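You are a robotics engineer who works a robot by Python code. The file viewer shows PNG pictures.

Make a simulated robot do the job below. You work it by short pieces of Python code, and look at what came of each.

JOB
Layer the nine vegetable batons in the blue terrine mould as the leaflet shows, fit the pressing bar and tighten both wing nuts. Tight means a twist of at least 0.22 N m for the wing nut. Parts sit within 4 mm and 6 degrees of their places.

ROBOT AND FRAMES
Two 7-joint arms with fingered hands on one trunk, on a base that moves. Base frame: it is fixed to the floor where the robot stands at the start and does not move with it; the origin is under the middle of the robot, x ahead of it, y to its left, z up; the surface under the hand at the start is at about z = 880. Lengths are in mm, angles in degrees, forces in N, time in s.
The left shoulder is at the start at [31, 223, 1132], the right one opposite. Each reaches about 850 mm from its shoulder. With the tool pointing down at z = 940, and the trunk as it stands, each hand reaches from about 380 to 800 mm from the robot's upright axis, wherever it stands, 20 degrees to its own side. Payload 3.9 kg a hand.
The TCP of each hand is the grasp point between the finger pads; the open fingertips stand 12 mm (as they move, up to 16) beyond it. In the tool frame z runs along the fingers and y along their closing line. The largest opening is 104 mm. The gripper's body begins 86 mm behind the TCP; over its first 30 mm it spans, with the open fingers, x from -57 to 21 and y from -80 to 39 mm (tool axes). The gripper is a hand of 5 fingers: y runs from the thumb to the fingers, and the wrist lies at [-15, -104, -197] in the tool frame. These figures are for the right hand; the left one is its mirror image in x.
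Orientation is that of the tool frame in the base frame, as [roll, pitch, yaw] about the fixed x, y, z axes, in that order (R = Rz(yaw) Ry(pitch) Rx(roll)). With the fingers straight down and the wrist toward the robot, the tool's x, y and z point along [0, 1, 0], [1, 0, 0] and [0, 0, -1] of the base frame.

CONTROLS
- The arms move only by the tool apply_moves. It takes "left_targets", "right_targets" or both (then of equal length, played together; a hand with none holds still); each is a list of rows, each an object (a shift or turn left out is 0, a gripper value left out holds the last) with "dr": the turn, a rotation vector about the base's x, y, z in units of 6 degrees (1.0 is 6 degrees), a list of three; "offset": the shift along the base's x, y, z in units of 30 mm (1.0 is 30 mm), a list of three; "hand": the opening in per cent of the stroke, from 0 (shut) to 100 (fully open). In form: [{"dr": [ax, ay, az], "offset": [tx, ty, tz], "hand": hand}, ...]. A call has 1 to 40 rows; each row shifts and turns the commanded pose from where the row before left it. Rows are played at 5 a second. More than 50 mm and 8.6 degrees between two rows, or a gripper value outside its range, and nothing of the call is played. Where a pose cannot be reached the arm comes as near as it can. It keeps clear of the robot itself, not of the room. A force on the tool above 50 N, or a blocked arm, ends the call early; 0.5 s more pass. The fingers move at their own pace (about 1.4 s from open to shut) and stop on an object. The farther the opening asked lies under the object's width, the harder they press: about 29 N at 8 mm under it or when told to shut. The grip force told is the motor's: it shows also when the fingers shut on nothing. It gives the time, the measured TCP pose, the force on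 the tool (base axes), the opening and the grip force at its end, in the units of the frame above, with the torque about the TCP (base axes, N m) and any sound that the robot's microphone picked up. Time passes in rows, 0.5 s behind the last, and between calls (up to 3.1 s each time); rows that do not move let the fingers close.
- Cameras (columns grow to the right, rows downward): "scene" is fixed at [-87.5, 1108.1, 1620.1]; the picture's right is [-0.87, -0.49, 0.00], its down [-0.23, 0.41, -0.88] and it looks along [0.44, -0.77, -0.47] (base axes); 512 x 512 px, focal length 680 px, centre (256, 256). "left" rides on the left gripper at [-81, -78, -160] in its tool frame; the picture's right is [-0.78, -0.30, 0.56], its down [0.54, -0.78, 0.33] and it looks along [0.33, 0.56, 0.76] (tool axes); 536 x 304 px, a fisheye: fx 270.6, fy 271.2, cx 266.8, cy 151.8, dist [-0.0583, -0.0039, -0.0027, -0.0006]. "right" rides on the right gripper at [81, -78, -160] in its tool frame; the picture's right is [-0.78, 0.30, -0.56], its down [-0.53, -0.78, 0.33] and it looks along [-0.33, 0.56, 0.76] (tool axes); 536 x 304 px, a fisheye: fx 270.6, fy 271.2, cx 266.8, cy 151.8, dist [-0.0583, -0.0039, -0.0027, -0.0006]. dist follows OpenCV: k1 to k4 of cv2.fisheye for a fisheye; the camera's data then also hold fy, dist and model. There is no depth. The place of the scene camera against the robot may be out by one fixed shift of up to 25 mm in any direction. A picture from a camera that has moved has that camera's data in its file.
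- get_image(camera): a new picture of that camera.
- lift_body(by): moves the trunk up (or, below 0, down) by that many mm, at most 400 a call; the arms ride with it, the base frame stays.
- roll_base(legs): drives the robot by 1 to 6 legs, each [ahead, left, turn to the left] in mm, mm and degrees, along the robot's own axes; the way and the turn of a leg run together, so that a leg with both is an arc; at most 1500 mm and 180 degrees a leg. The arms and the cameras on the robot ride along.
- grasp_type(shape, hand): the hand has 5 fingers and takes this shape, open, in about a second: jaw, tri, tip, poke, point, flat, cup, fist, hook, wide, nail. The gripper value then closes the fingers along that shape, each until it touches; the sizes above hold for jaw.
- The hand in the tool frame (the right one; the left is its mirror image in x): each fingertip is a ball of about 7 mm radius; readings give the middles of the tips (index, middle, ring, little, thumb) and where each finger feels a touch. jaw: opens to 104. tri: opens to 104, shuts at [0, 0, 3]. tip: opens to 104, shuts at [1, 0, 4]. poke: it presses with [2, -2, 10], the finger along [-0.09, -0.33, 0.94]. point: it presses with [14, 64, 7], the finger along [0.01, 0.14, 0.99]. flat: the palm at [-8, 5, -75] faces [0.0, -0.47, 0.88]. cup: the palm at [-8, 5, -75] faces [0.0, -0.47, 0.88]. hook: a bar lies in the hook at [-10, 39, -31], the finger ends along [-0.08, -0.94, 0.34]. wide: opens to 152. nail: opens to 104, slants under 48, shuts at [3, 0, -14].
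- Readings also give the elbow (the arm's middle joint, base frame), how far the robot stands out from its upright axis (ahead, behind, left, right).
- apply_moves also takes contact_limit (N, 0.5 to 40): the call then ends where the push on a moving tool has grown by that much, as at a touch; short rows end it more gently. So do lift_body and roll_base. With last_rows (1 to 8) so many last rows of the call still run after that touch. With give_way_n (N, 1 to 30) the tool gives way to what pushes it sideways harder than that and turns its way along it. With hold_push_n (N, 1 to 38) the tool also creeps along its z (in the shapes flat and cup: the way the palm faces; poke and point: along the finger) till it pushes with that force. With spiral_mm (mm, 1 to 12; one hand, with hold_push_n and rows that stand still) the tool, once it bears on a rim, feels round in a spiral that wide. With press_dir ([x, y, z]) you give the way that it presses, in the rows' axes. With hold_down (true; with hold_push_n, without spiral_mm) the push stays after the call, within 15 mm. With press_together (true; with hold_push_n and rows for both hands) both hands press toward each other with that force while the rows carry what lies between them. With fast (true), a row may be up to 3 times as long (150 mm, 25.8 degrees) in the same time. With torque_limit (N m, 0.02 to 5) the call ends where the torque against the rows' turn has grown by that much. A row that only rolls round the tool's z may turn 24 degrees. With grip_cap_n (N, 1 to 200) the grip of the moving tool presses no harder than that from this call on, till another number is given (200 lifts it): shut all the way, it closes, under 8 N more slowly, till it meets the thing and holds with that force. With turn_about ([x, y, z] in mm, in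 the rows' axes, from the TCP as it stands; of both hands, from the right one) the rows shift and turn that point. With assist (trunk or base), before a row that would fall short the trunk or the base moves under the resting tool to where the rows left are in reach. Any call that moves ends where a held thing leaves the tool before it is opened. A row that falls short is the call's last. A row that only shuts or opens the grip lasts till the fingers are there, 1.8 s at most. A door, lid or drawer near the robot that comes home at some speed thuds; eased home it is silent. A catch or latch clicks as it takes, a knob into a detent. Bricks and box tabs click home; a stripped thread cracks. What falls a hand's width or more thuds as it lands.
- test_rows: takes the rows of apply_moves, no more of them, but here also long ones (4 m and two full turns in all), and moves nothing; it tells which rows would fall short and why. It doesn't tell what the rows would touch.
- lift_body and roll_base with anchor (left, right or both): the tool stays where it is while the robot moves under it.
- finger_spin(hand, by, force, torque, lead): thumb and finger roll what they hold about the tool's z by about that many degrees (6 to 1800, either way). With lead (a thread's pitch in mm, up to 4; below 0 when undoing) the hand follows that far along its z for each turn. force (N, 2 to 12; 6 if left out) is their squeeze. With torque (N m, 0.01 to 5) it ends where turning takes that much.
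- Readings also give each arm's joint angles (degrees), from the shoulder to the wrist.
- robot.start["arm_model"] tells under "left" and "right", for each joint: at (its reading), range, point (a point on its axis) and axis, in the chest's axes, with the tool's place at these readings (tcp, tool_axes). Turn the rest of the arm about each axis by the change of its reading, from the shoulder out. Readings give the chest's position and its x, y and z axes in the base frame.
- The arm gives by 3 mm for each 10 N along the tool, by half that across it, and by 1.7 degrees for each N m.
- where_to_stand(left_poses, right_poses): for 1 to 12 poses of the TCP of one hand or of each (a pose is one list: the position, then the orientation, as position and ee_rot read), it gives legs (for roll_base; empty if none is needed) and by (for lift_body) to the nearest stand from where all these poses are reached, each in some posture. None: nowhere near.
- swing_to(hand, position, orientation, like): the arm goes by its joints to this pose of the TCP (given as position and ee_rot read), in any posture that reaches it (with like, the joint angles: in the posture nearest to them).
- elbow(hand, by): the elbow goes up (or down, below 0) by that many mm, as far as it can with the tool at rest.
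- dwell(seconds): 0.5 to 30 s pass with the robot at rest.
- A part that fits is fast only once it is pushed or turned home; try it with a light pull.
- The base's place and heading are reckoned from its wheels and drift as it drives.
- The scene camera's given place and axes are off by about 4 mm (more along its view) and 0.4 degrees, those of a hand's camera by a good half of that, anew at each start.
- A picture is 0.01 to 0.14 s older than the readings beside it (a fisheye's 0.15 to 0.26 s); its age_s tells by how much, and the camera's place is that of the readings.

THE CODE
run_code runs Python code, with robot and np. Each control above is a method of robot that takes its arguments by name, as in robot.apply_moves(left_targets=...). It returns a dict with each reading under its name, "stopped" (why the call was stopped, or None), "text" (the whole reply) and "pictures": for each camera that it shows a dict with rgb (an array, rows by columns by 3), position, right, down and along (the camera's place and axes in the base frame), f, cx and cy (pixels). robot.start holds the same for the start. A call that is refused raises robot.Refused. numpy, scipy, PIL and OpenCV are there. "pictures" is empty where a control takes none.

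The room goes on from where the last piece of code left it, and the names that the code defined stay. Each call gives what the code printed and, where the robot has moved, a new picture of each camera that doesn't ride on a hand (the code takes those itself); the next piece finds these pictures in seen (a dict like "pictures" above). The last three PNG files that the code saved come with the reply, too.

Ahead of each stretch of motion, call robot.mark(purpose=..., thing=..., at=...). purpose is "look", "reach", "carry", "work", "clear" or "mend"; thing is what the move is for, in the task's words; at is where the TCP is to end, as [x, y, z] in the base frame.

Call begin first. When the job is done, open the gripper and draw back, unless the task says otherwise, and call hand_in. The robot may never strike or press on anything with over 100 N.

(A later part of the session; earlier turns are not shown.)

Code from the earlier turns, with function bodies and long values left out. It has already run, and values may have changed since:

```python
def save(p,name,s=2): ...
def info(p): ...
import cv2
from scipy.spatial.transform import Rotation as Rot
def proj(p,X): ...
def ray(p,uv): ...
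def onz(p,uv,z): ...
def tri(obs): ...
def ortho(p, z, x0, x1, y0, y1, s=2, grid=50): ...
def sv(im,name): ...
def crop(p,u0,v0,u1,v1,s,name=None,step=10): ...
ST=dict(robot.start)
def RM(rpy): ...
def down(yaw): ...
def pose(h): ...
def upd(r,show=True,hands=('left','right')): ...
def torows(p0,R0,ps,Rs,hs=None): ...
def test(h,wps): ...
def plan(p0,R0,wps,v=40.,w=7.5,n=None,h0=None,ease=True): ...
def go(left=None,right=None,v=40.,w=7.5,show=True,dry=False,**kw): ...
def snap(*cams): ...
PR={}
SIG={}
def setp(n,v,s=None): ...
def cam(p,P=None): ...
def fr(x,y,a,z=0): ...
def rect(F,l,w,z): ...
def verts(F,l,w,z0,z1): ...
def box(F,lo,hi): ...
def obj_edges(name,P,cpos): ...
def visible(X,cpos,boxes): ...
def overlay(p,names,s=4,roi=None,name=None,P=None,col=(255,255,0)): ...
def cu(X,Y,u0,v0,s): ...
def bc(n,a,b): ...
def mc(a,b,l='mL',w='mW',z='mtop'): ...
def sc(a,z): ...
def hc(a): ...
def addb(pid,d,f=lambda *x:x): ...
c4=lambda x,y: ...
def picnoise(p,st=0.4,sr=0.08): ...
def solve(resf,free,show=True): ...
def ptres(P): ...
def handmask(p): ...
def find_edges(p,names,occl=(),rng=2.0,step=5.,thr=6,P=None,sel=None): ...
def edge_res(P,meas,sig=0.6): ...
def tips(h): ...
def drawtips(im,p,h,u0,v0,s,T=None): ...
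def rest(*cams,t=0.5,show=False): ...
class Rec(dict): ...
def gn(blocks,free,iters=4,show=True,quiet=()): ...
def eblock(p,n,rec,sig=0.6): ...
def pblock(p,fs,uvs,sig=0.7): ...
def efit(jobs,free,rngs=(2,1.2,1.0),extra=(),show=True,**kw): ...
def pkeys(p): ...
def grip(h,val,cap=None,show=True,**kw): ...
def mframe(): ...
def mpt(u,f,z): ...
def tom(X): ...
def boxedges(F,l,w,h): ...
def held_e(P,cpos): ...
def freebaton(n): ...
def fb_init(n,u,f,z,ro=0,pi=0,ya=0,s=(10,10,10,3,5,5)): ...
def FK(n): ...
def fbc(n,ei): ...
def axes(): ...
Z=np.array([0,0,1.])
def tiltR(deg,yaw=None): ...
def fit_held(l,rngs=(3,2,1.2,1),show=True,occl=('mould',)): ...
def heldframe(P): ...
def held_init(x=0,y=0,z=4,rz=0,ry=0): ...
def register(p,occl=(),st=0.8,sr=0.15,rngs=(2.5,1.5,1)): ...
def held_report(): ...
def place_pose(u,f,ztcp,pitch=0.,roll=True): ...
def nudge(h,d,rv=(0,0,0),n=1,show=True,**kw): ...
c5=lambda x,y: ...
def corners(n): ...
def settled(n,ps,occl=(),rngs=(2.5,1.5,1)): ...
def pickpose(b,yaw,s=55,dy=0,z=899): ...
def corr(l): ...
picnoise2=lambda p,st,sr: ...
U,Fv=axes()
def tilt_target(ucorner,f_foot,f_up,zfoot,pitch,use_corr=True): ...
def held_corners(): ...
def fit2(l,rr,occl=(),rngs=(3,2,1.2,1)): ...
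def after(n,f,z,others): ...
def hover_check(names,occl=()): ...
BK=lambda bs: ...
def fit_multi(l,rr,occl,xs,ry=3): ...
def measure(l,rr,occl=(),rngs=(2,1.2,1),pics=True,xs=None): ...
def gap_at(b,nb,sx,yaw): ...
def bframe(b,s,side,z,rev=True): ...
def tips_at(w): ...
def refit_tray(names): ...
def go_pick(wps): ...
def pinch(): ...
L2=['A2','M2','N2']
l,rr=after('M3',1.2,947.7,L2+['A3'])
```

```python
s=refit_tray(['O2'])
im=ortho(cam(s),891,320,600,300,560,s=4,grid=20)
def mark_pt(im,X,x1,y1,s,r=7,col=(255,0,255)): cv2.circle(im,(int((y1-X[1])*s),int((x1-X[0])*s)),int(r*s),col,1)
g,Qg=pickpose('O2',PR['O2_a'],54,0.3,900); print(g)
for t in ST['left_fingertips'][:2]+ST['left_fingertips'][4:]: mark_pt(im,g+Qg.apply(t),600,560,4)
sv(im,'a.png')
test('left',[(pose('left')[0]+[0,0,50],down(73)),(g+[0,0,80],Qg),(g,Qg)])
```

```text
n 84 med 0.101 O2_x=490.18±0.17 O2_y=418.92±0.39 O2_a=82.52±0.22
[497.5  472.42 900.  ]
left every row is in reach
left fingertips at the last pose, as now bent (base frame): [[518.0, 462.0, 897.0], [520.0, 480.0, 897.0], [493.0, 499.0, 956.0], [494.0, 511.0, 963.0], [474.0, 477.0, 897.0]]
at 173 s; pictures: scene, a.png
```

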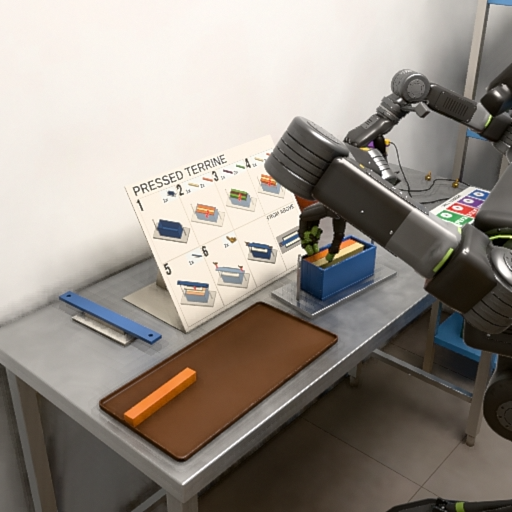

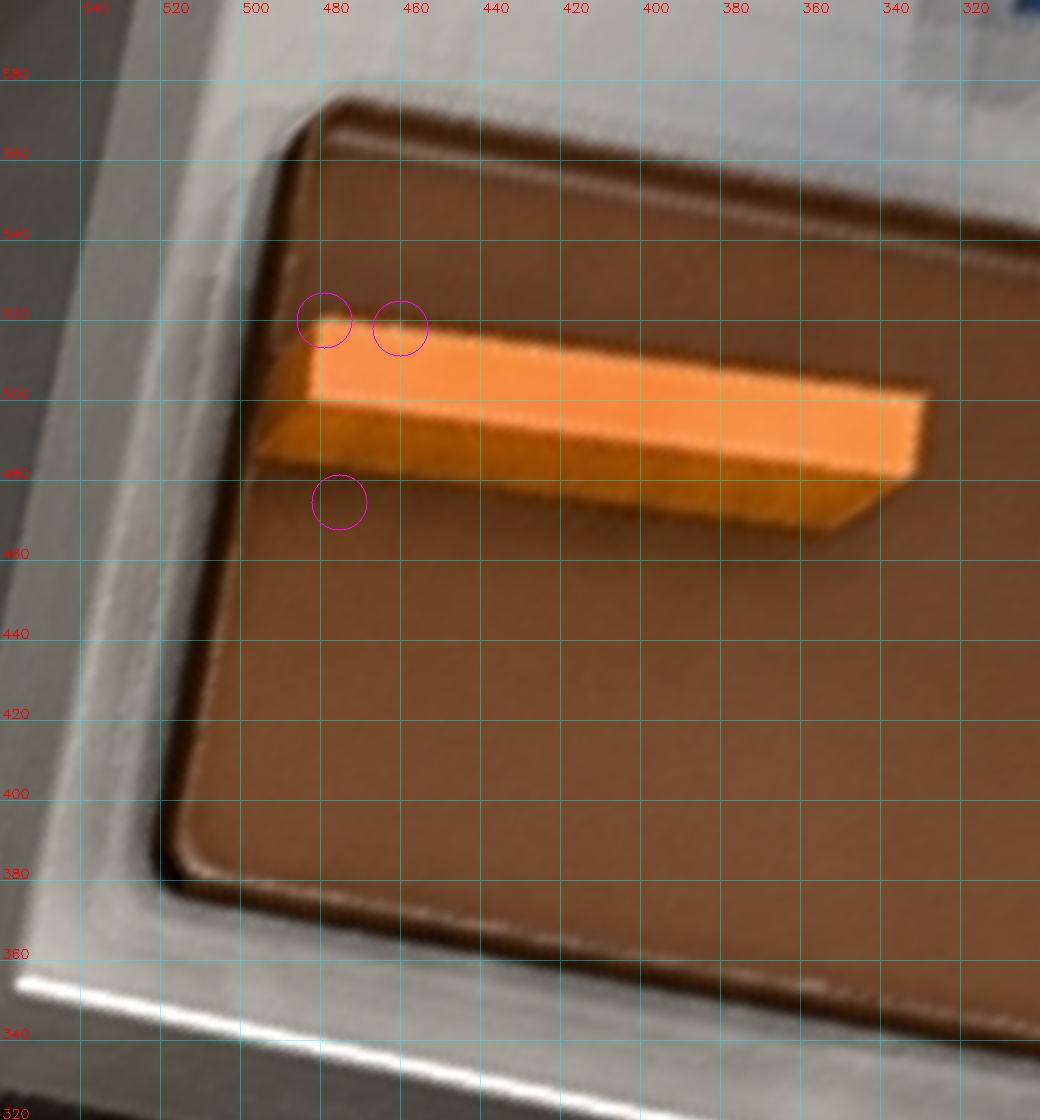

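```python
fb_init('M3',1.5,0.6,947.7)
g,Qg=pickpose('O2',PR['O2_a'],52.5,0.3,900.3); print(g)
p0,Q0=pose('left')
robot.mark(purpose='reach',thing='orange baton',at=list(g))
wps=[(p0+[0,0,48],tiltR(4,73),29),([425,90,1040],down(76)),(g+[-15,-70,95],down(81)),(g+[0,0,34],Qg),(g+[0,0,12],Qg),(g,Qg)]
r=go_pick(wps)
pinch()
held_init(-52.5,0.3,4.5,0.8,3.2)
pa,Qa=tilt_target(-67,-17,-18,962,10,False); print(tom(pa),Qa.as_euler('xyz',degrees=True))
p0,Q0=pose('left')
robot.mark(purpose='carry',thing='orange baton',at=list(mpt(52,-21,978)))
wps=[(p0+[0,-4,45],Q0),([470,340,1015],down(80)),([425,140,1052],down(75)),(mpt(75,-16,1046),tiltR(2,72)),(pa+[0,0,18],tiltR(5)),(pa,Qa)]
r=go(left=wps,w=7)
l,rr=rest('left','right',show=True,t=0.7)
measure(l,rr,L2+['A3','M3'],xs=(-49,-52,-55))
```

```text
[497.3  470.93 900.3 ]
t 178.1 stopped: None
  left [496.6, 471.3, 900.5] [179.6, -0.1, 82.5] F [-1.0, -0.6, -0.4] M [0.03, 0.01, 0.01] gap 30.7 grip 0.2
   left joints allow a turn about the tool's z of [120.0, -190.0]
t 179.3 stopped: None
  left [496.7, 471.7, 900.2] [179.6, -0.1, 82.5] F [-0.5, -0.3, -0.2] M [-0.01, 0.0, -0.01] gap 17.4 grip 15.5
   left_mean force [0.09, 0.0, 0.39]
   left_touch [[-9.0, 9.7, 2.9], [8.0, 9.6, 2.9], None, None, [0.1, -10.2, 3.6]]
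   right_mean force [0.08, -0.03, -0.14]
   left joints allow a turn about the tool's z of [120.0, -190.0]
  tips [[-8.9, 14.5, 3.2], [7.7, 14.5, 4.1], [24.8, -6.5, -57.1], [35.9, -8.5, -63.7], [-0.7, -14.7, 3.4]]
[ 59.76 -18.15 998.46] [179.88  -6.8   72.25]
t 183.7 stopped: None
  left [395.4, -15.4, 998.2] [-180.0, -6.5, 72.3] F [-0.1, 0.0, -0.5] M [0.03, 0.03, -0.02] gap 16.2 grip 14.8
   left_touch [[-8.5, 10.1, 4.0], [9.0, 9.6, 2.4], None, None, [0.2, -9.9, 2.9]]
   left joints allow a turn about the tool's z of [230.0, -110.0]
t 184.4 stopped: None
  left [395.4, -15.4, 998.3] [-180.0, -6.5, 72.3] F [-0.5, -0.8, 0.0] M [0.02, -0.02, -0.01] gap 16.2 grip 15.1
  right [431.8, -297.7, 1052.6] [180.0, -0.3, 134.9] F [0.1, 0.8, -0.3] M [-0.02, -0.01, -0.01] gap 103.9 grip 0.0
   left_mean force [0.11, -0.14, -0.59]
   left_touch [[-8.0, 9.6, 4.0], [8.8, 10.0, 3.3], None, None, [-0.2, -9.3, 2.8]]
   right_mean force [-0.14, 0.23, -0.04]
 reg left [ 0.12  0.58 -0.59  0.04 -0.2  -0.03]
 reg right [ 0.    0.38 -0.29 -0.2   0.03 -0.02]
 tcp corr (u,f,z) [ 0.37 -0.5   0.61]
n 137 med 0.202 h_x=-54.81±0.15 h_y=1.79±0.28 h_z=6.27±0.61 h_rx=4.73±0.44 h_ry=2.43±0.32 h_rz=0.45±0.16
 held centre(u,f,z) [  6.17 -16.81 984.07] ends [ 80.24 -17.79 995.85] [-67.89 -15.82 972.29] roll(far side up) -4.6
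  foot: top corner u -69.5, bottom edge u -66.3 z 962.4, f -16.7 | upper: bottom edge u 81.8 z 986.0 f -18.6
at 184 s; pictures: scene, a.png, b.png
```

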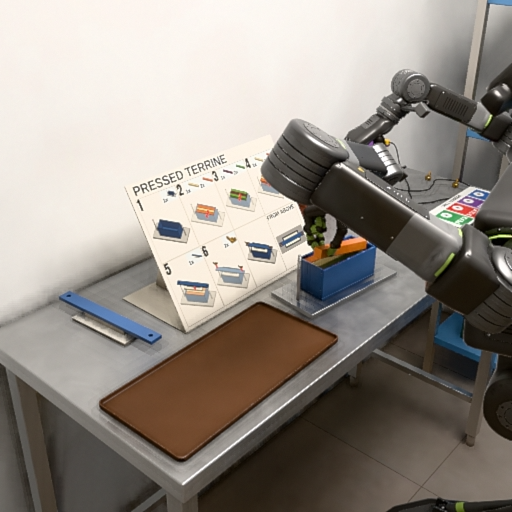

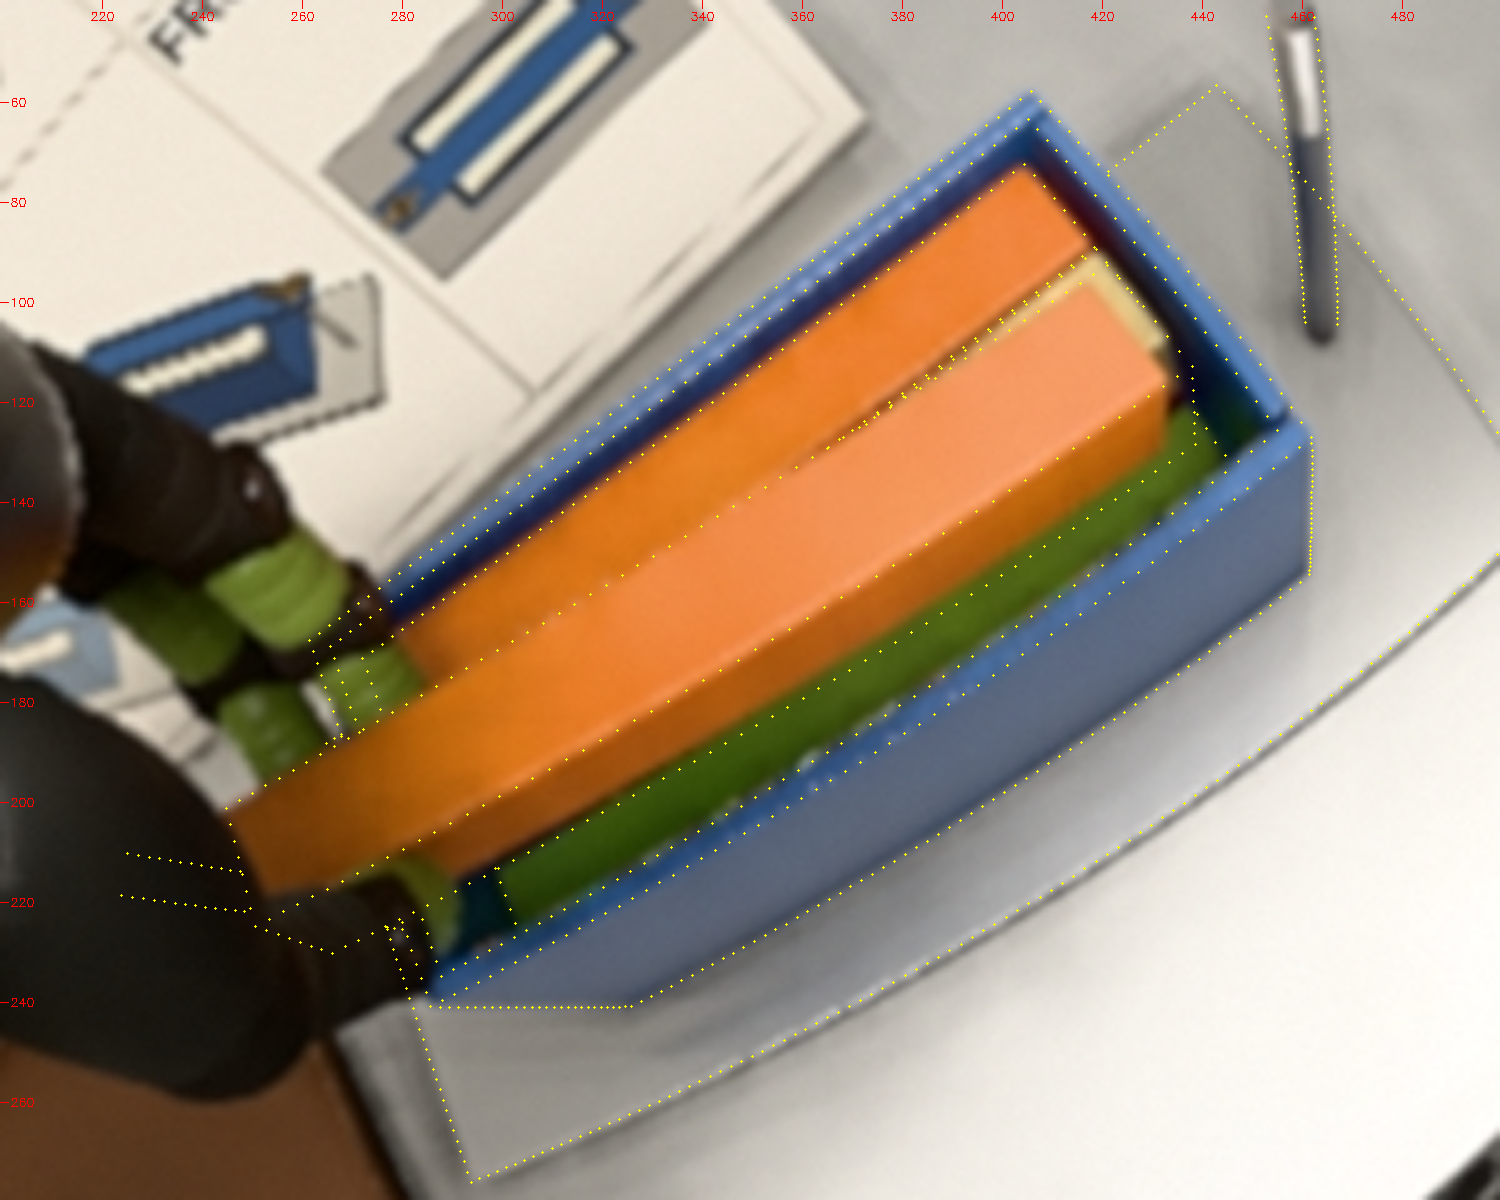

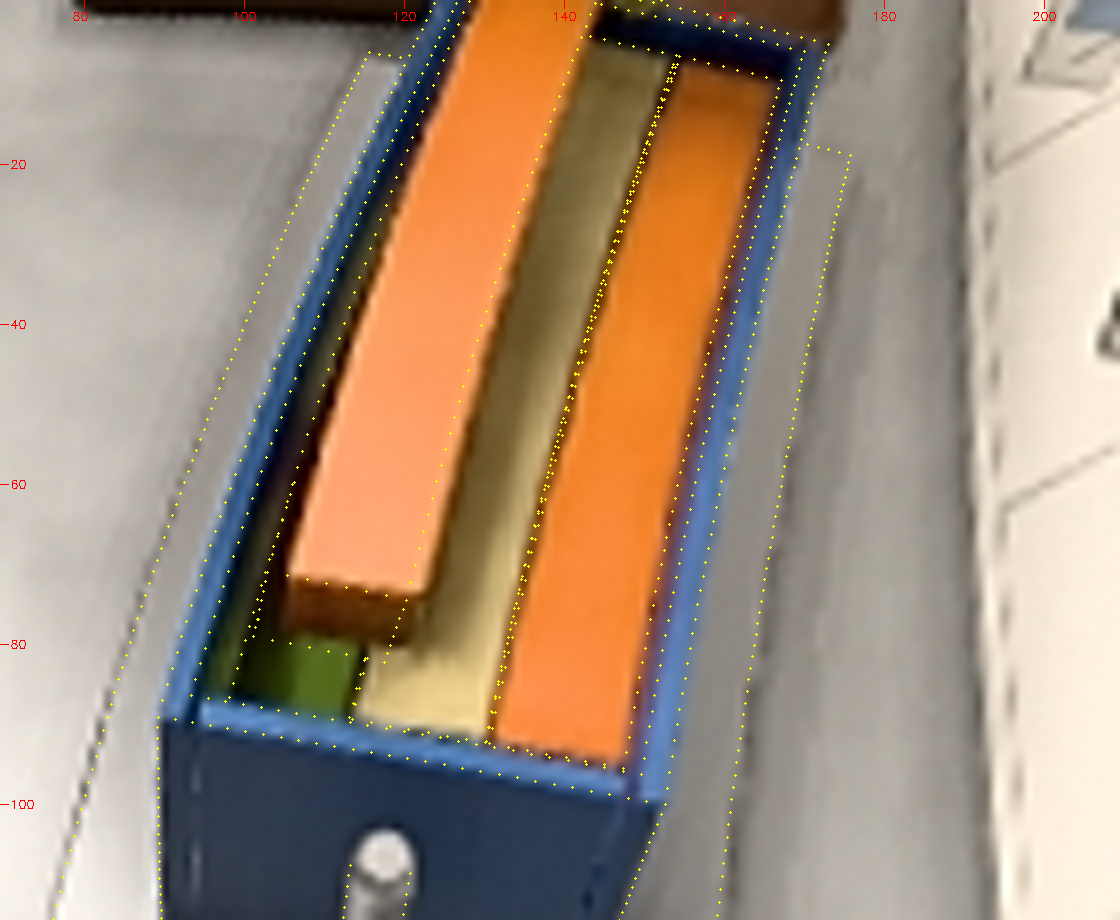

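```python
held_init(-50.3,0.3,4.8,-0.5,2.8); SIG['h_x']=(-50.3,0.7); SIG['h_rx']=(-0.8,1.0)
fit2(l,rr,L2+['A3','M3'],(3,2,1.2,1)); held_report(); held_corners()
overlay(l,['held','mould'],5,(200,40,500,280),'a.png'); overlay(rr,['held','mould','M3'],8,(70,0,210,115),'b.png')
```

```text
n 217 med 0.101 h_x=-52.03±0.13 h_y=2.86±0.19 h_z=5.68±0.47 h_rx=-0.75±0.24 h_ry=4.68±0.28 h_rz=-0.44±0.11
 held centre(u,f,z) [  9.26 -14.85 983.07] ends [ 82.77 -17.16 997.77] [-64.25 -12.54 968.37] roll(far side up) 1.0
  foot: top corner u -66.2, bottom edge u -62.3 z 958.5, f -12.4 | upper: bottom edge u 84.7 z 987.9 f -17.1
at 184 s; pictures: a.png, b.png
```

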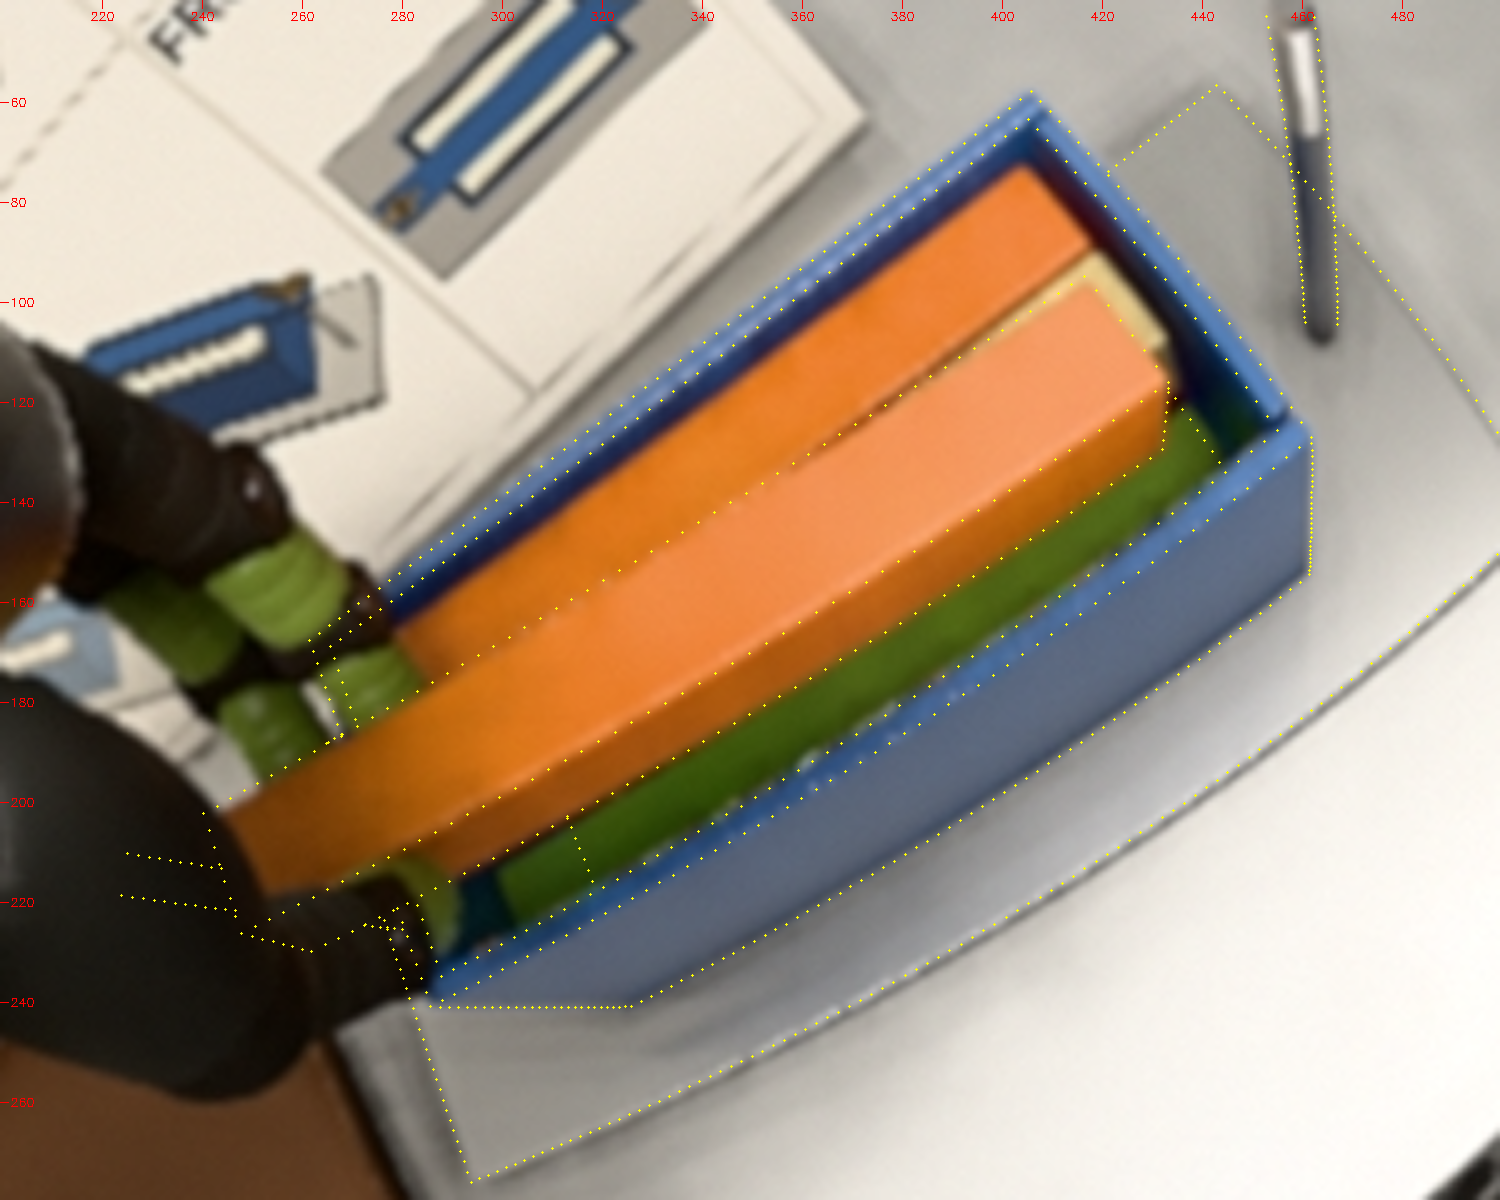

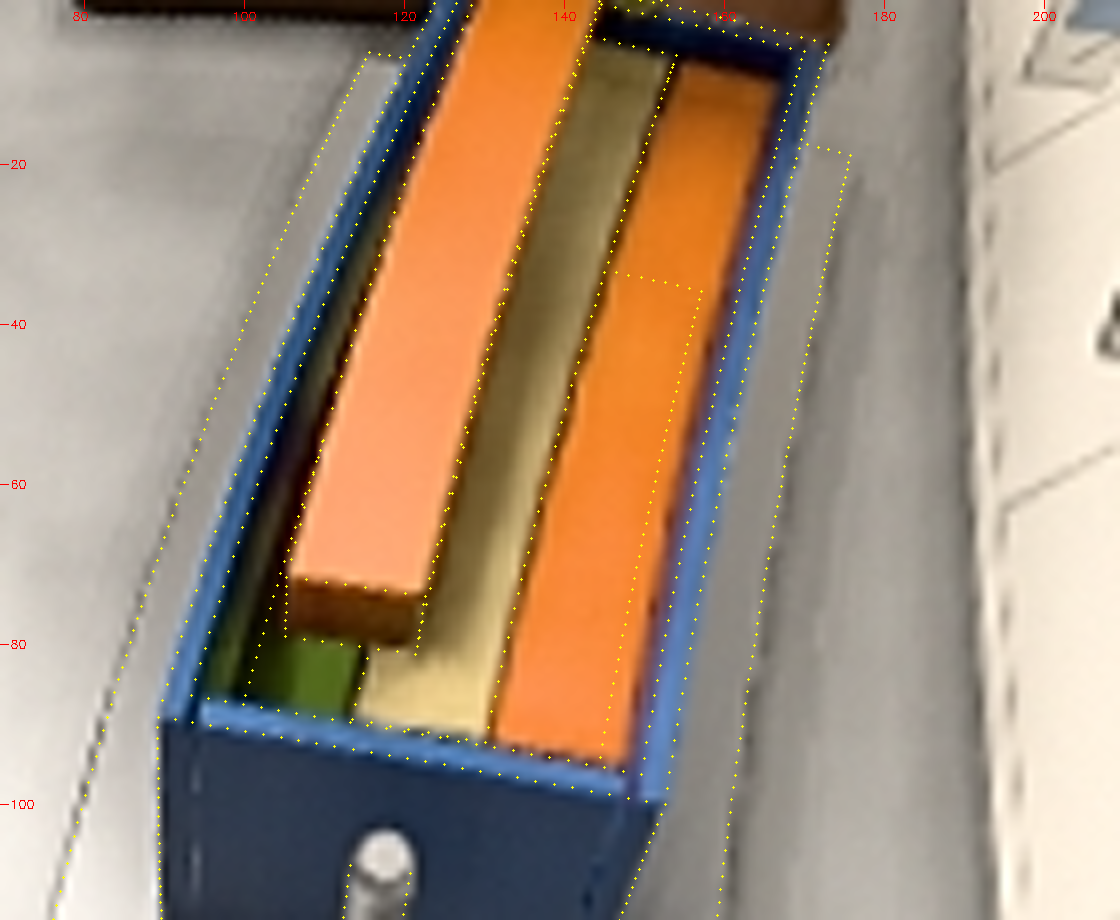

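```python
w0=tilt_target(-67.5,-19,-19,960.3,10.8); w1=tilt_target(-69,-22.0,-20.2,958,10.4); w2=tilt_target(-71.5,-22.0,-20.4,950,10); w3=tilt_target(-73,-21.8,-20.4,944,9.8); w4=tilt_target(-77,-21.6,-20.4,943.2,9.7)
print(tom(w4[0]),tips_at(w4))
robot.mark(purpose='carry',thing='orange baton',at=list(w4[0]))
r=go(left=[w0,w1,w2,w3,w4],v=6,contact_limit=2.5)
l,rr=rest('left','right',show=True,t=0.5)
measure(l,rr,L2+['A3','M3'],rngs=(3,2,1.2,1)); print(tom(tips('left'))[[0,1,4]])
```

```text
[ 49.07 -22.87 979.55] [[ 41.68  -8.67 973.99]
 [ 58.06  -7.47 977.08]
 [ 49.29 -37.62 976.28]]
t 186.0 stopped: None
  left [389.0, -22.4, 978.5] [-179.0, -5.3, 70.0] F [0.5, 0.7, -0.2] M [0.04, 0.0, -0.01] gap 16.1 grip 15.4
   left_touch [[-8.2, 10.3, 4.1], [8.8, 10.9, 3.7], None, None, [-0.4, -10.2, 3.2]]
   left joints allow a turn about the tool's z of [230.0, -110.0]
t 186.5 stopped: None
  left [389.1, -22.3, 978.5] [-179.0, -5.2, 70.0] F [-0.2, -0.6, -0.9] M [0.03, 0.0, 0.0] gap 16.1 grip 15.0
  right [431.8, -297.7, 1052.6] [180.0, -0.3, 134.9] F [0.4, -0.2, 0.9] M [0.0, 0.01, -0.02] gap 103.9 grip 0.1
   left_mean force [0.09, 0.47, -0.56]
   left_touch [[-8.6, 10.0, 4.6], [9.0, 9.7, 2.9], None, None, [0.1, -9.5, 3.2]]
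   right_mean force [-0.03, 0.03, -0.24]
 reg left [ 0.06 -0.34  0.55  0.16 -0.21 -0.09]
 reg right [ 0.17  0.5  -0.34 -0.16  0.02 -0.04]
 tcp corr (u,f,z) [0.18 1.24 0.11]
n 206 med 0.282 h_x=-52.18±0.15 h_y=1.03±0.17 h_z=5.96±0.38 h_rx=1.87±0.47 h_ry=4.76±0.25 h_rz=-0.71±0.11
 held centre(u,f,z) [ -0.07 -20.72 963.56] ends [ 73.78 -20.16 976.65] [-73.92 -21.27 950.48] roll(far side up) -2.5
  foot: top corner u -75.7, bottom edge u -72.2 z 940.6, f -21.7 | upper: bottom edge u 75.5 z 966.8 f -20.6
[[ 43.21  -8.35 972.88]
 [ 59.57  -7.12 976.06]
 [ 51.14 -37.14 977.68]]
at 187 s; pictures: scene, a.png, b.png
```

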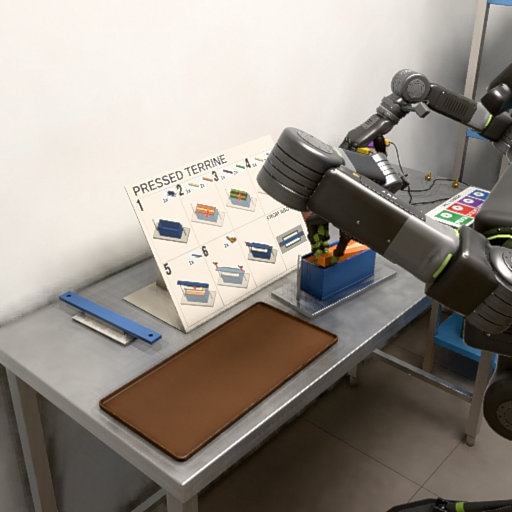

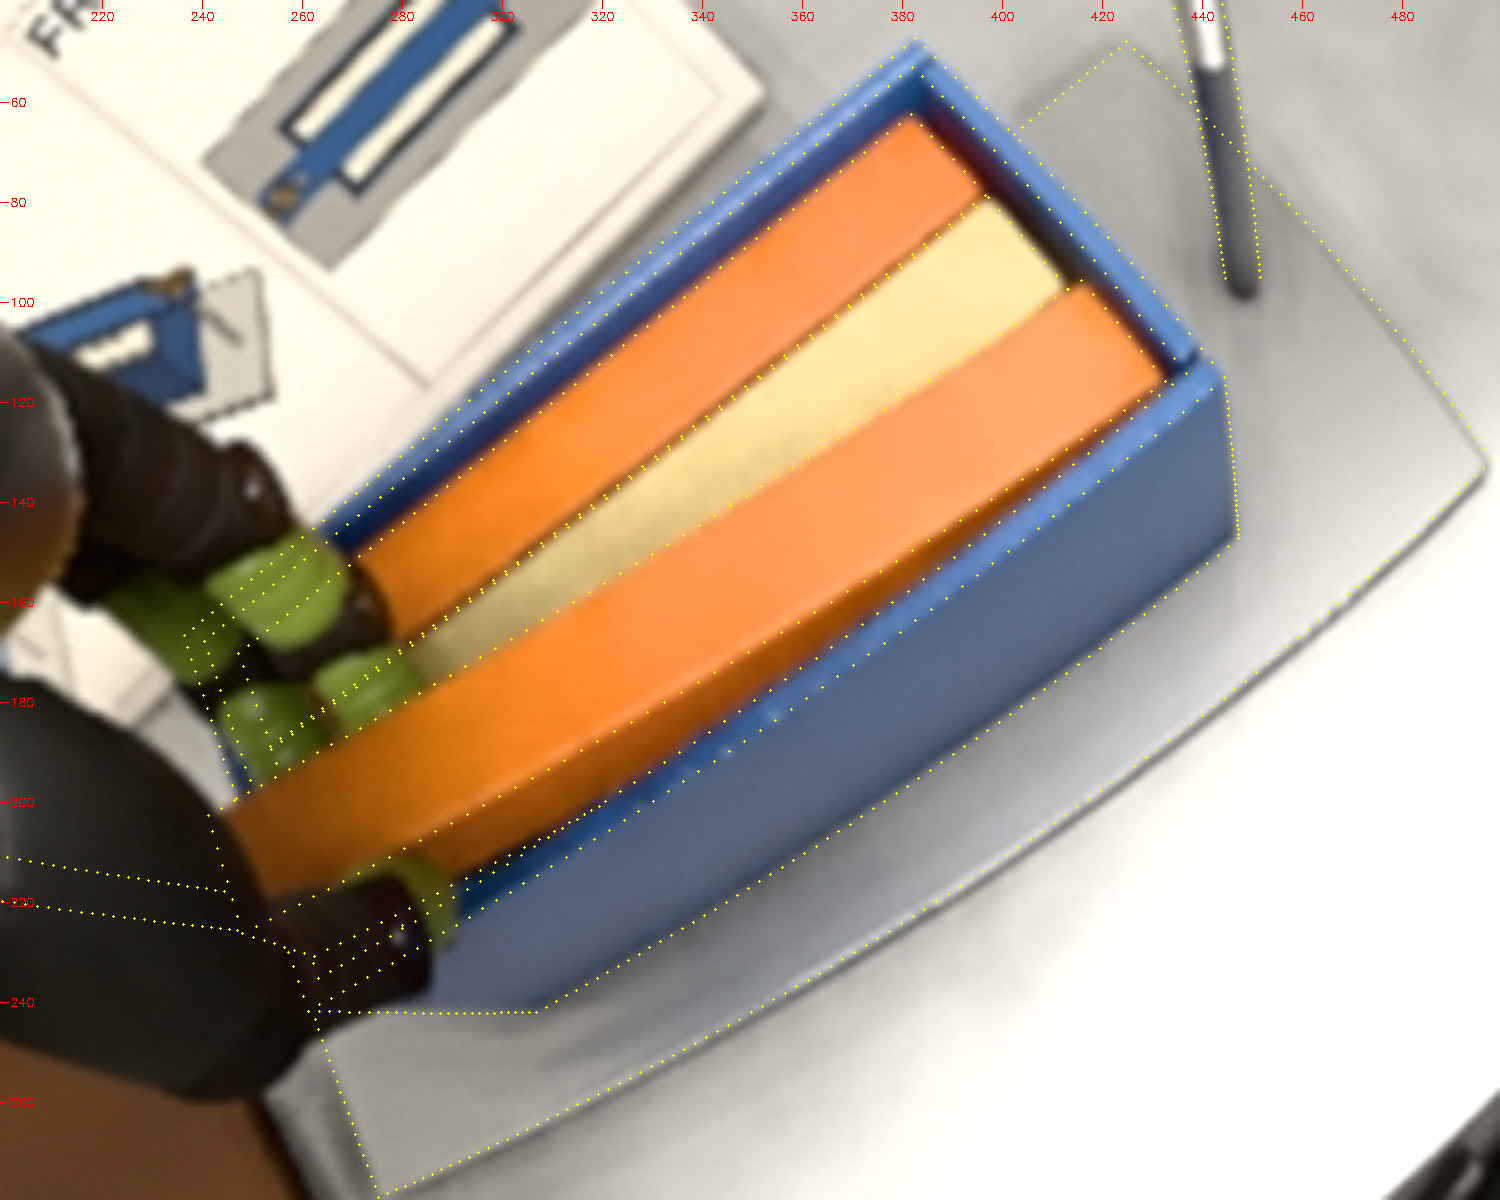

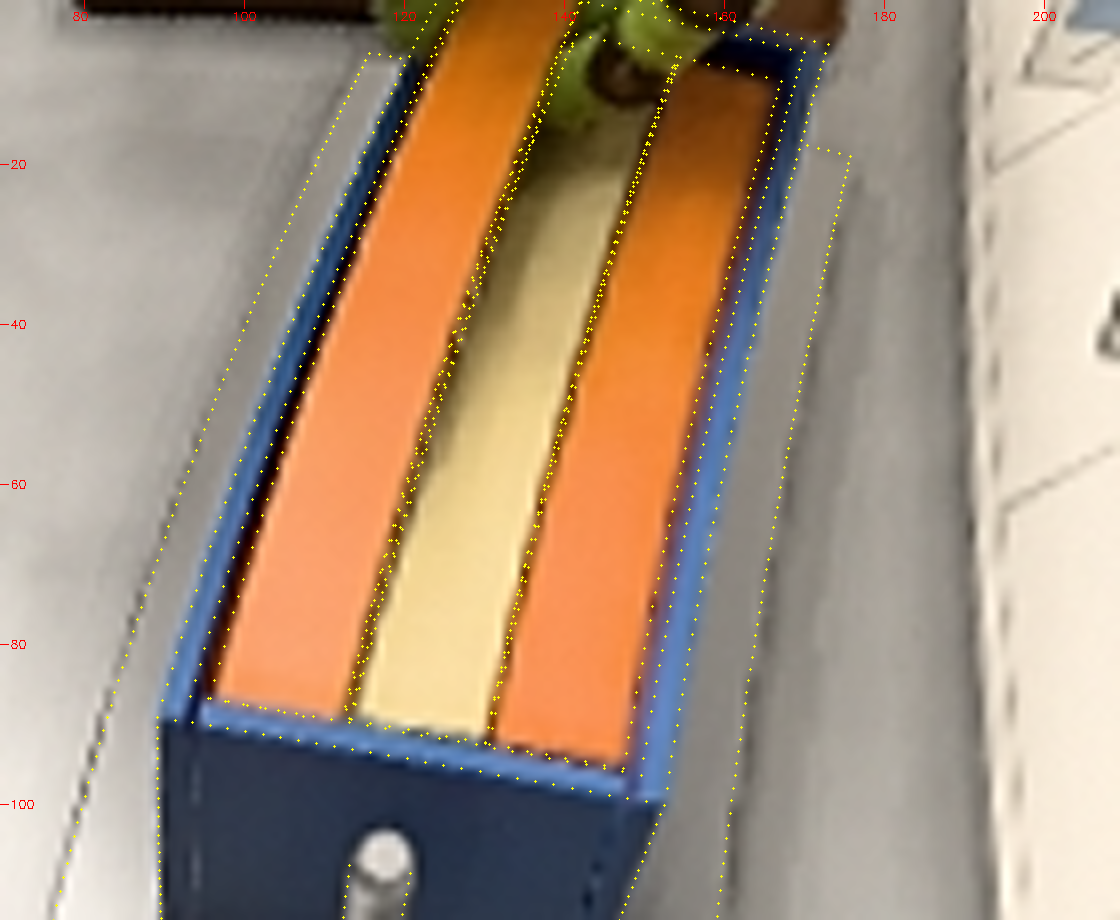

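```python
r=nudge('left',-1.3*U-0.8*Z,contact_limit=2)
robot.mark(purpose='clear',thing='orange baton',at=list(pose('left')[0]))
r=grip('left',28)
l,rr=after('N3',-20.7,947.7,L2+['A3','M3'])
```

```text
t 187.5 stopped: stopped in row 1 (left hand): the force on the tool changed by as much as was asked; the commanded pose now lies on the row's line, as far along as the tool got
  left [389.1, -22.6, 978.1] [-179.0, -5.2, 70.0] F [0.8, 1.4, -1.0] M [0.02, -0.02, 0.06] gap 16.1 grip 15.1
   left_touch [[-8.4, 9.9, 4.0], [8.9, 10.2, 2.9], None, None, [0.2, -9.6, 3.3]]
   left joints allow a turn about the tool's z of [230.0, -110.0]
   stopped in row 1 (left hand) the force on the tool changed by as much as was asked; the commanded pose now lies on the row's line, as far along as the tool got
t 189.1 stopped: None
  left [388.9, -22.6, 978.3] [-179.0, -5.2, 70.0] F [1.1, 0.4, -0.2] M [0.01, -0.04, 0.0] gap 29.1 grip 0.1
   left_mean force [0.13, 0.32, -0.45]
   right_mean force [0.1, 0.05, -0.11]
   left joints allow a turn about the tool's z of [230.0, -110.0]
  tips [[-8.0, 21.1, 3.6], [8.7, 21.4, 4.0], [25.3, -5.5, -57.4], [37.6, -8.2, -63.2], [-0.3, -21.7, 3.3]]
t 189.6 stopped: None
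  left [388.9, -22.6, 978.3] [-179.0, -5.2, 70.0] F [0.2, 0.4, 0.7] M [0.0, 0.01, 0.03] gap 29.1 grip 0.1
  right [431.8, -297.6, 1052.6] [180.0, -0.3, 134.9] F [-0.1, -0.2, 0.8] M [-0.04, -0.03, 0.01] gap 103.9 grip 0.1
   left_mean force [0.48, -0.28, -0.06]
   right_mean force [0.43, 0.16, -0.19]
 reg left [-0.1  -0.32  0.5   0.19 -0.19 -0.09]
 reg right [ 0.05  0.54 -0.36 -0.16  0.04 -0.04]
at 190 s; pictures: scene, a.png, b.png
```

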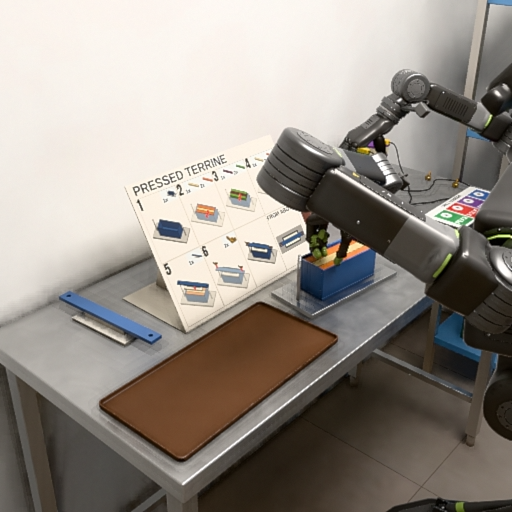

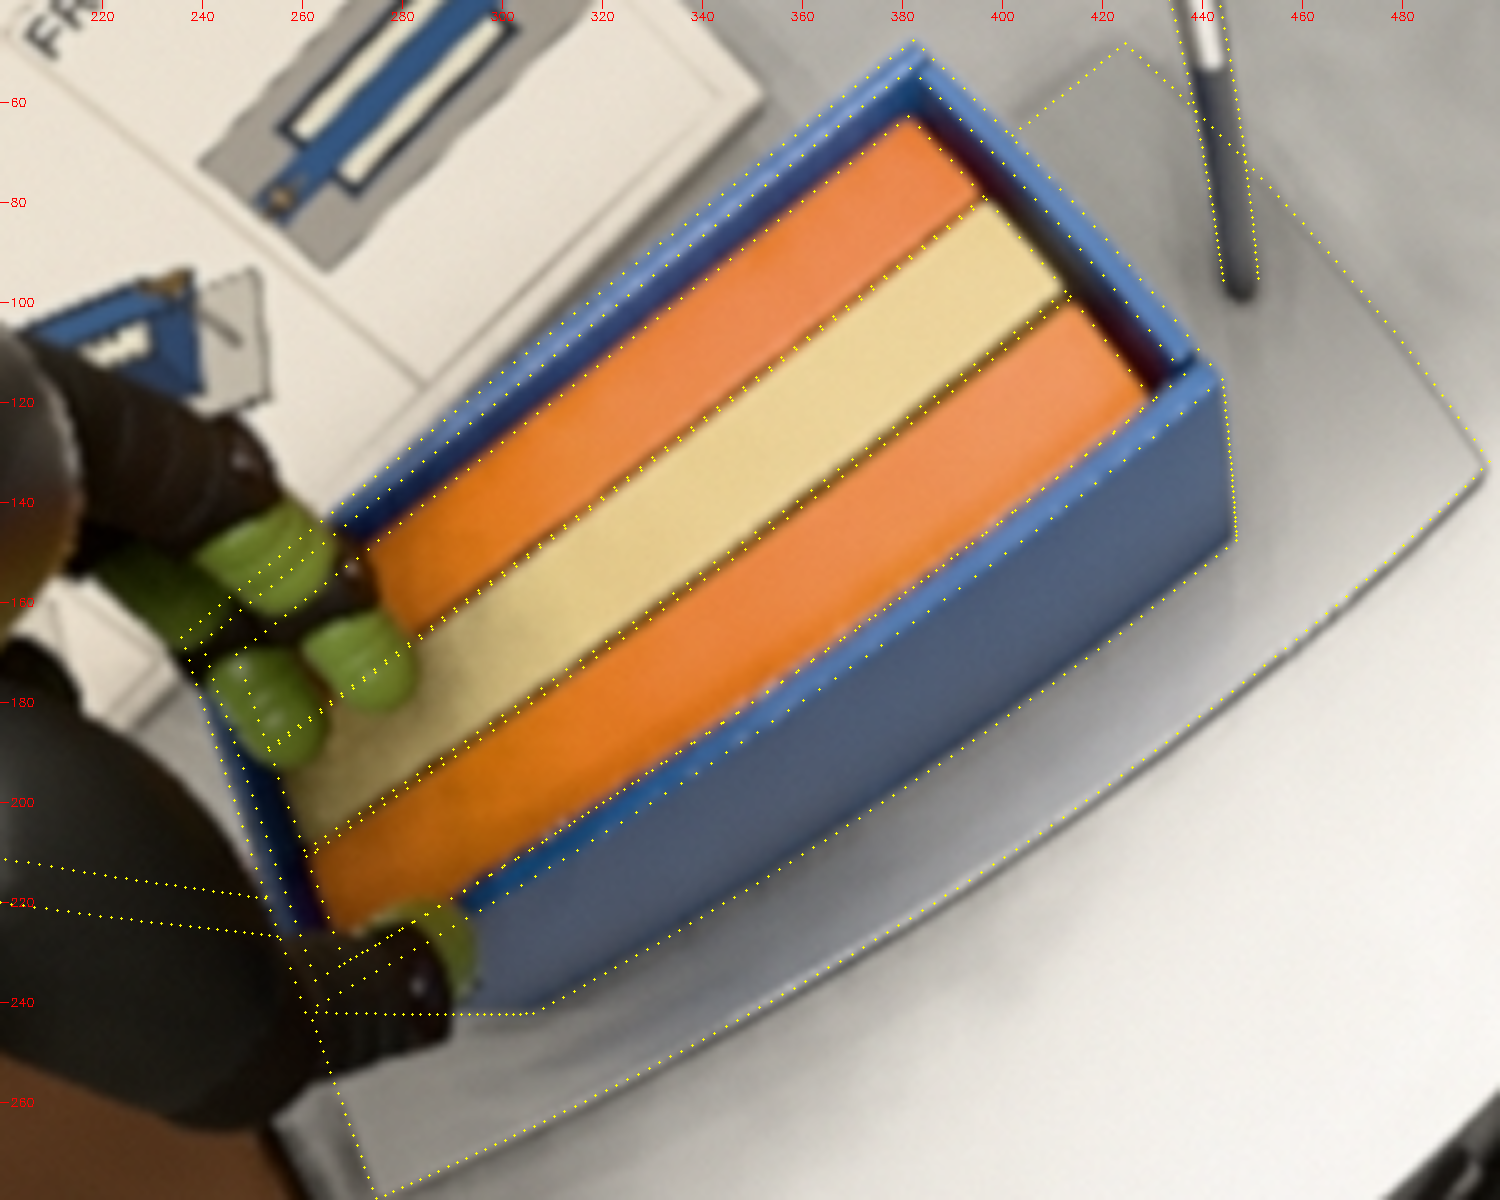

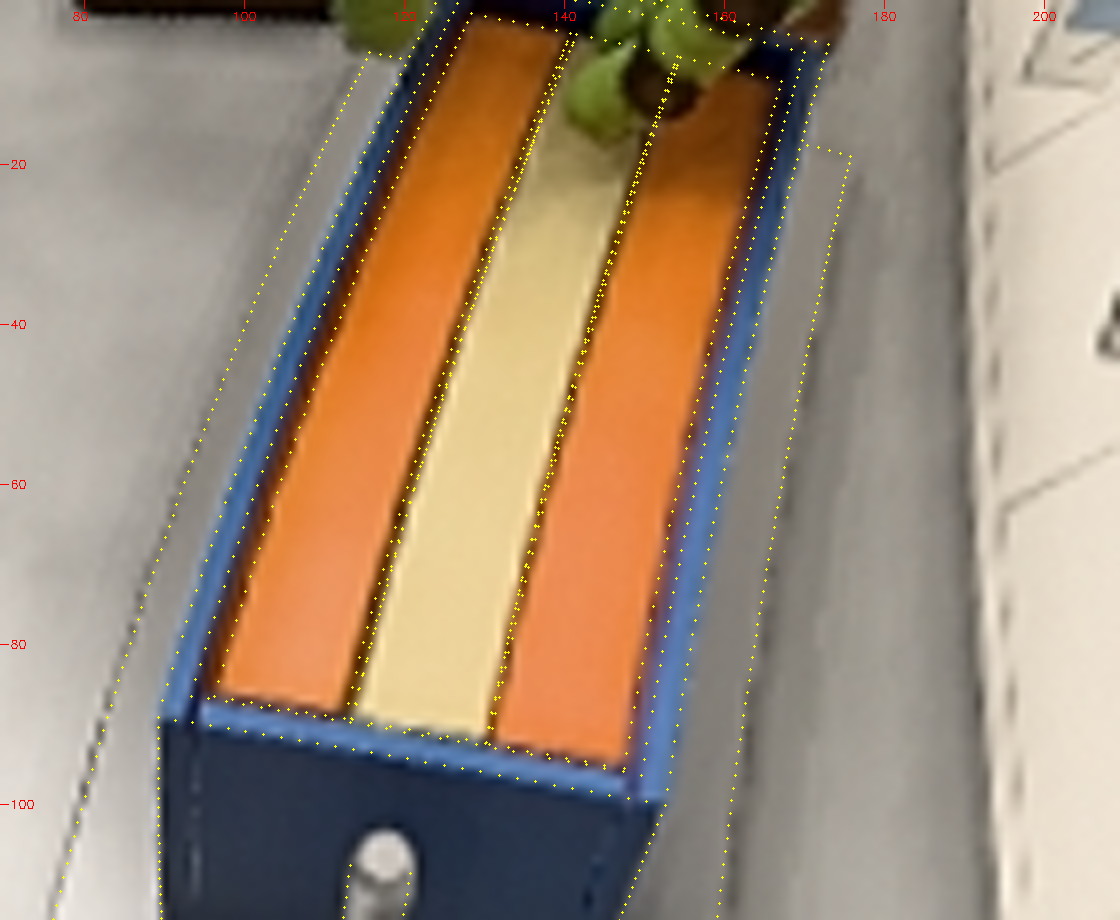

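```python
L3=['A3','M3','N3']
print({k:round(v,2) for k,v in PR.items() if k.startswith('b') or k.startswith('m_') or k.startswith('st')})
print(ST['stands out'],ST['chest position'],ST['trunk travel left (down, up)'])
def tst(h,wps):
    p0,R0=pose(h)
    return robot.test_rows(**{h+'_targets':torows(p0,R0,[w[0] for w in wps],[w[1] for w in wps])})['text']
bc=np.array([714.3,287.7,907]); ba=-7.3
bx=down(ba).apply([1,0,0]); by=np.cross(Z,bx)
def barQ(pitch,roll=0): return Rot.from_rotvec(bx*np.radians(roll))*Rot.from_rotvec(-by*np.radians(pitch))*down(ba)
p0,Q0=pose('left')
for pitch in(0,10,20,30,40):
  for roll in (0,15,-15):
    Q=barQ(pitch,roll)
    t=tst('left',[(p0+[0,0,55],Q0),([450,130,1050],down(55)),(bc+[-60,0,90],Q),(bc,Q)])
    print(pitch,roll,Q.apply([0,0,1]).round(2),t[:330].replace('\n',' | '))
```

```text
{'bL': 149.81, 'bW': 20.01, 'bH': 20.0, 'btop': 904.41, 'm_x': 393.99, 'm_y': -77.47, 'm_a': 71.05, 'stop': 996.94}
[512.0, 393.0, 361.0, 608.0] [-8.9, -2.8, 1137.3] [-252.0, 140.0]
0 0 [-0. -0. -1.] left hand would fall short: row 3, 4 (row 3: the arm is stretched; short by 35.0 mm and 8.0 degrees; no clear posture reaches the last pose from here; it does with the base 200.0 mm ahead and 0.0 to the left; with assist the robot looks for a place from which the rows are in reach) | left fingertips at the last pose, as now bent (
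0 15 [ 0.03  0.26 -0.97] left hand would fall short: row 3, 4 (row 3: the arm is stretched; short by 26.0 mm and 6.0 degrees; no clear posture reaches the last pose from here; it does with the base 100.0 mm ahead and 0.0 to the left and the trunk moved by -150.0; with assist the robot looks for a place from which the rows are in reach) | left fingertips a
0 -15 [-0.03 -0.26 -0.97] left hand would fall short: row 3, 4 (row 3: the arm is stretched; short by 43.0 mm and 10.0 degrees; no clear posture reaches the last pose from here; it does with the base 200.0 mm ahead and 0.0 to the left; with assist the robot looks for a place from which the rows are in reach) | left fingertips at the last pose, as now bent 
10 0 [ 0.17 -0.02 -0.98] left hand would fall short: row 3, 4 (row 3: the arm is stretched; short by 11.0 mm and 3.0 degrees; no clear posture reaches the last pose from here; it does with the base 100.0 mm ahead and 0.0 to the left and the trunk moved by -150.0; with assist the robot looks for a place from which the rows are in reach) | left fingertips a
10 15 [ 0.2   0.23 -0.95] left hand would fall short: row 4 (row 4: the arm is stretched; short by 95.0 mm and 0.0 degrees; no clear posture reaches the last pose from here; it does with the base 100.0 mm ahead and 0.0 to the left; it does with the tool turned by [18.0, -24.0, -2.0] degrees about the base axes; with assist the robot looks for a place fro
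10 -15 [ 0.14 -0.27 -0.95] left hand would fall short: row 3, 4 (row 3: the arm is stretched; short by 22.0 mm and 5.0 degrees; no clear posture reaches the last pose from here; it does with the base 100.0 mm ahead and 0.0 to the left and the trunk moved by -150.0; with assist the robot looks for a place from which the rows are in reach) | left fingertips a
20 0 [ 0.34 -0.04 -0.94] left hand would fall short: row 4 (row 4: the arm is stretched; short by 63.0 mm and 0.0 degrees; the last pose is in reach with the trunk moved by -150.0 mm; with assist the robot looks for a place from which the rows are in reach) | left fingertips at the last pose, as now bent (base frame): [[706.0, 267.0, 902.0], [722.0, 264.0
20 15 [ 0.37  0.2  -0.91] left hand would fall short: row 4 (row 4: the arm is stretched; short by 29.0 mm and 0.0 degrees; the last pose is in reach with the trunk moved by -100.0 mm; with assist the robot looks for a place from which the rows are in reach) | left fingertips at the last pose, as now bent (base frame): [[706.0, 269.0, 897.0], [722.0, 265.0
20 -15 [ 0.31 -0.28 -0.91] left hand would fall short: row 4 (row 4: the arm is stretched; short by 104.0 mm and 0.0 degrees; the last pose is in reach with the trunk moved by -200.0 mm; with assist the robot looks for a place from which the rows are in reach) | left fingertips at the last pose, as now bent (base frame): [[706.0, 266.0, 908.0], [722.0, 265.
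30 0 [ 0.5  -0.06 -0.87] left hand would fall short: row 4 (row 4: the arm is stretched; short by 9.0 mm and 0.0 degrees; the last pose is in reach with the trunk moved by -50.0 mm; with assist the robot looks for a place from which the rows are in reach) | left fingertips at the last pose, as now bent (base frame): [[707.0, 267.0, 901.0], [722.0, 264.0, 
30 15 [ 0.52  0.16 -0.84] every row is in reach | left fingertips at the last pose, as now bent (base frame): [[707.0, 270.0, 896.0], [722.0, 265.0, 904.0], [708.0, 279.0, 969.0], [713.0, 276.0, 980.0], [719.0, 309.0, 912.0]]
30 -15 [ 0.47 -0.29 -0.84] left hand would fall short: row 4 (row 4: the arm is stretched; short by 46.0 mm and 0.0 degrees; the last pose is in reach with the trunk moved by -100.0 mm; with assist the robot looks for a place from which the rows are in reach) | left fingertips at the last pose, as now bent (base frame): [[707.0, 266.0, 907.0], [722.0, 265.0
40 0 [ 0.64 -0.08 -0.77] every row is in reach | left fingertips at the last pose, as now bent (base frame): [[708.0, 267.0, 901.0], [721.0, 264.0, 912.0], [699.0, 296.0, 967.0], [704.0, 297.0, 979.0], [719.0, 309.0, 906.0]]
40 15 [ 0.66  0.11 -0.74] every row is in reach | left fingertips at the last pose, as now bent (base frame): [[709.0, 270.0, 895.0], [721.0, 264.0, 906.0], [698.0, 281.0, 967.0], [701.0, 278.0, 979.0], [719.0, 309.0, 912.0]]
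40 -15 [ 0.61 -0.28 -0.74] every row is in reach | left fingertips at the last pose, as now bent (base frame): [[708.0, 265.0, 906.0], [721.0, 266.0, 917.0], [701.0, 311.0, 963.0], [706.0, 315.0, 975.0], [719.0, 307.0, 901.0]]
at 190 s; pictures: scene
```

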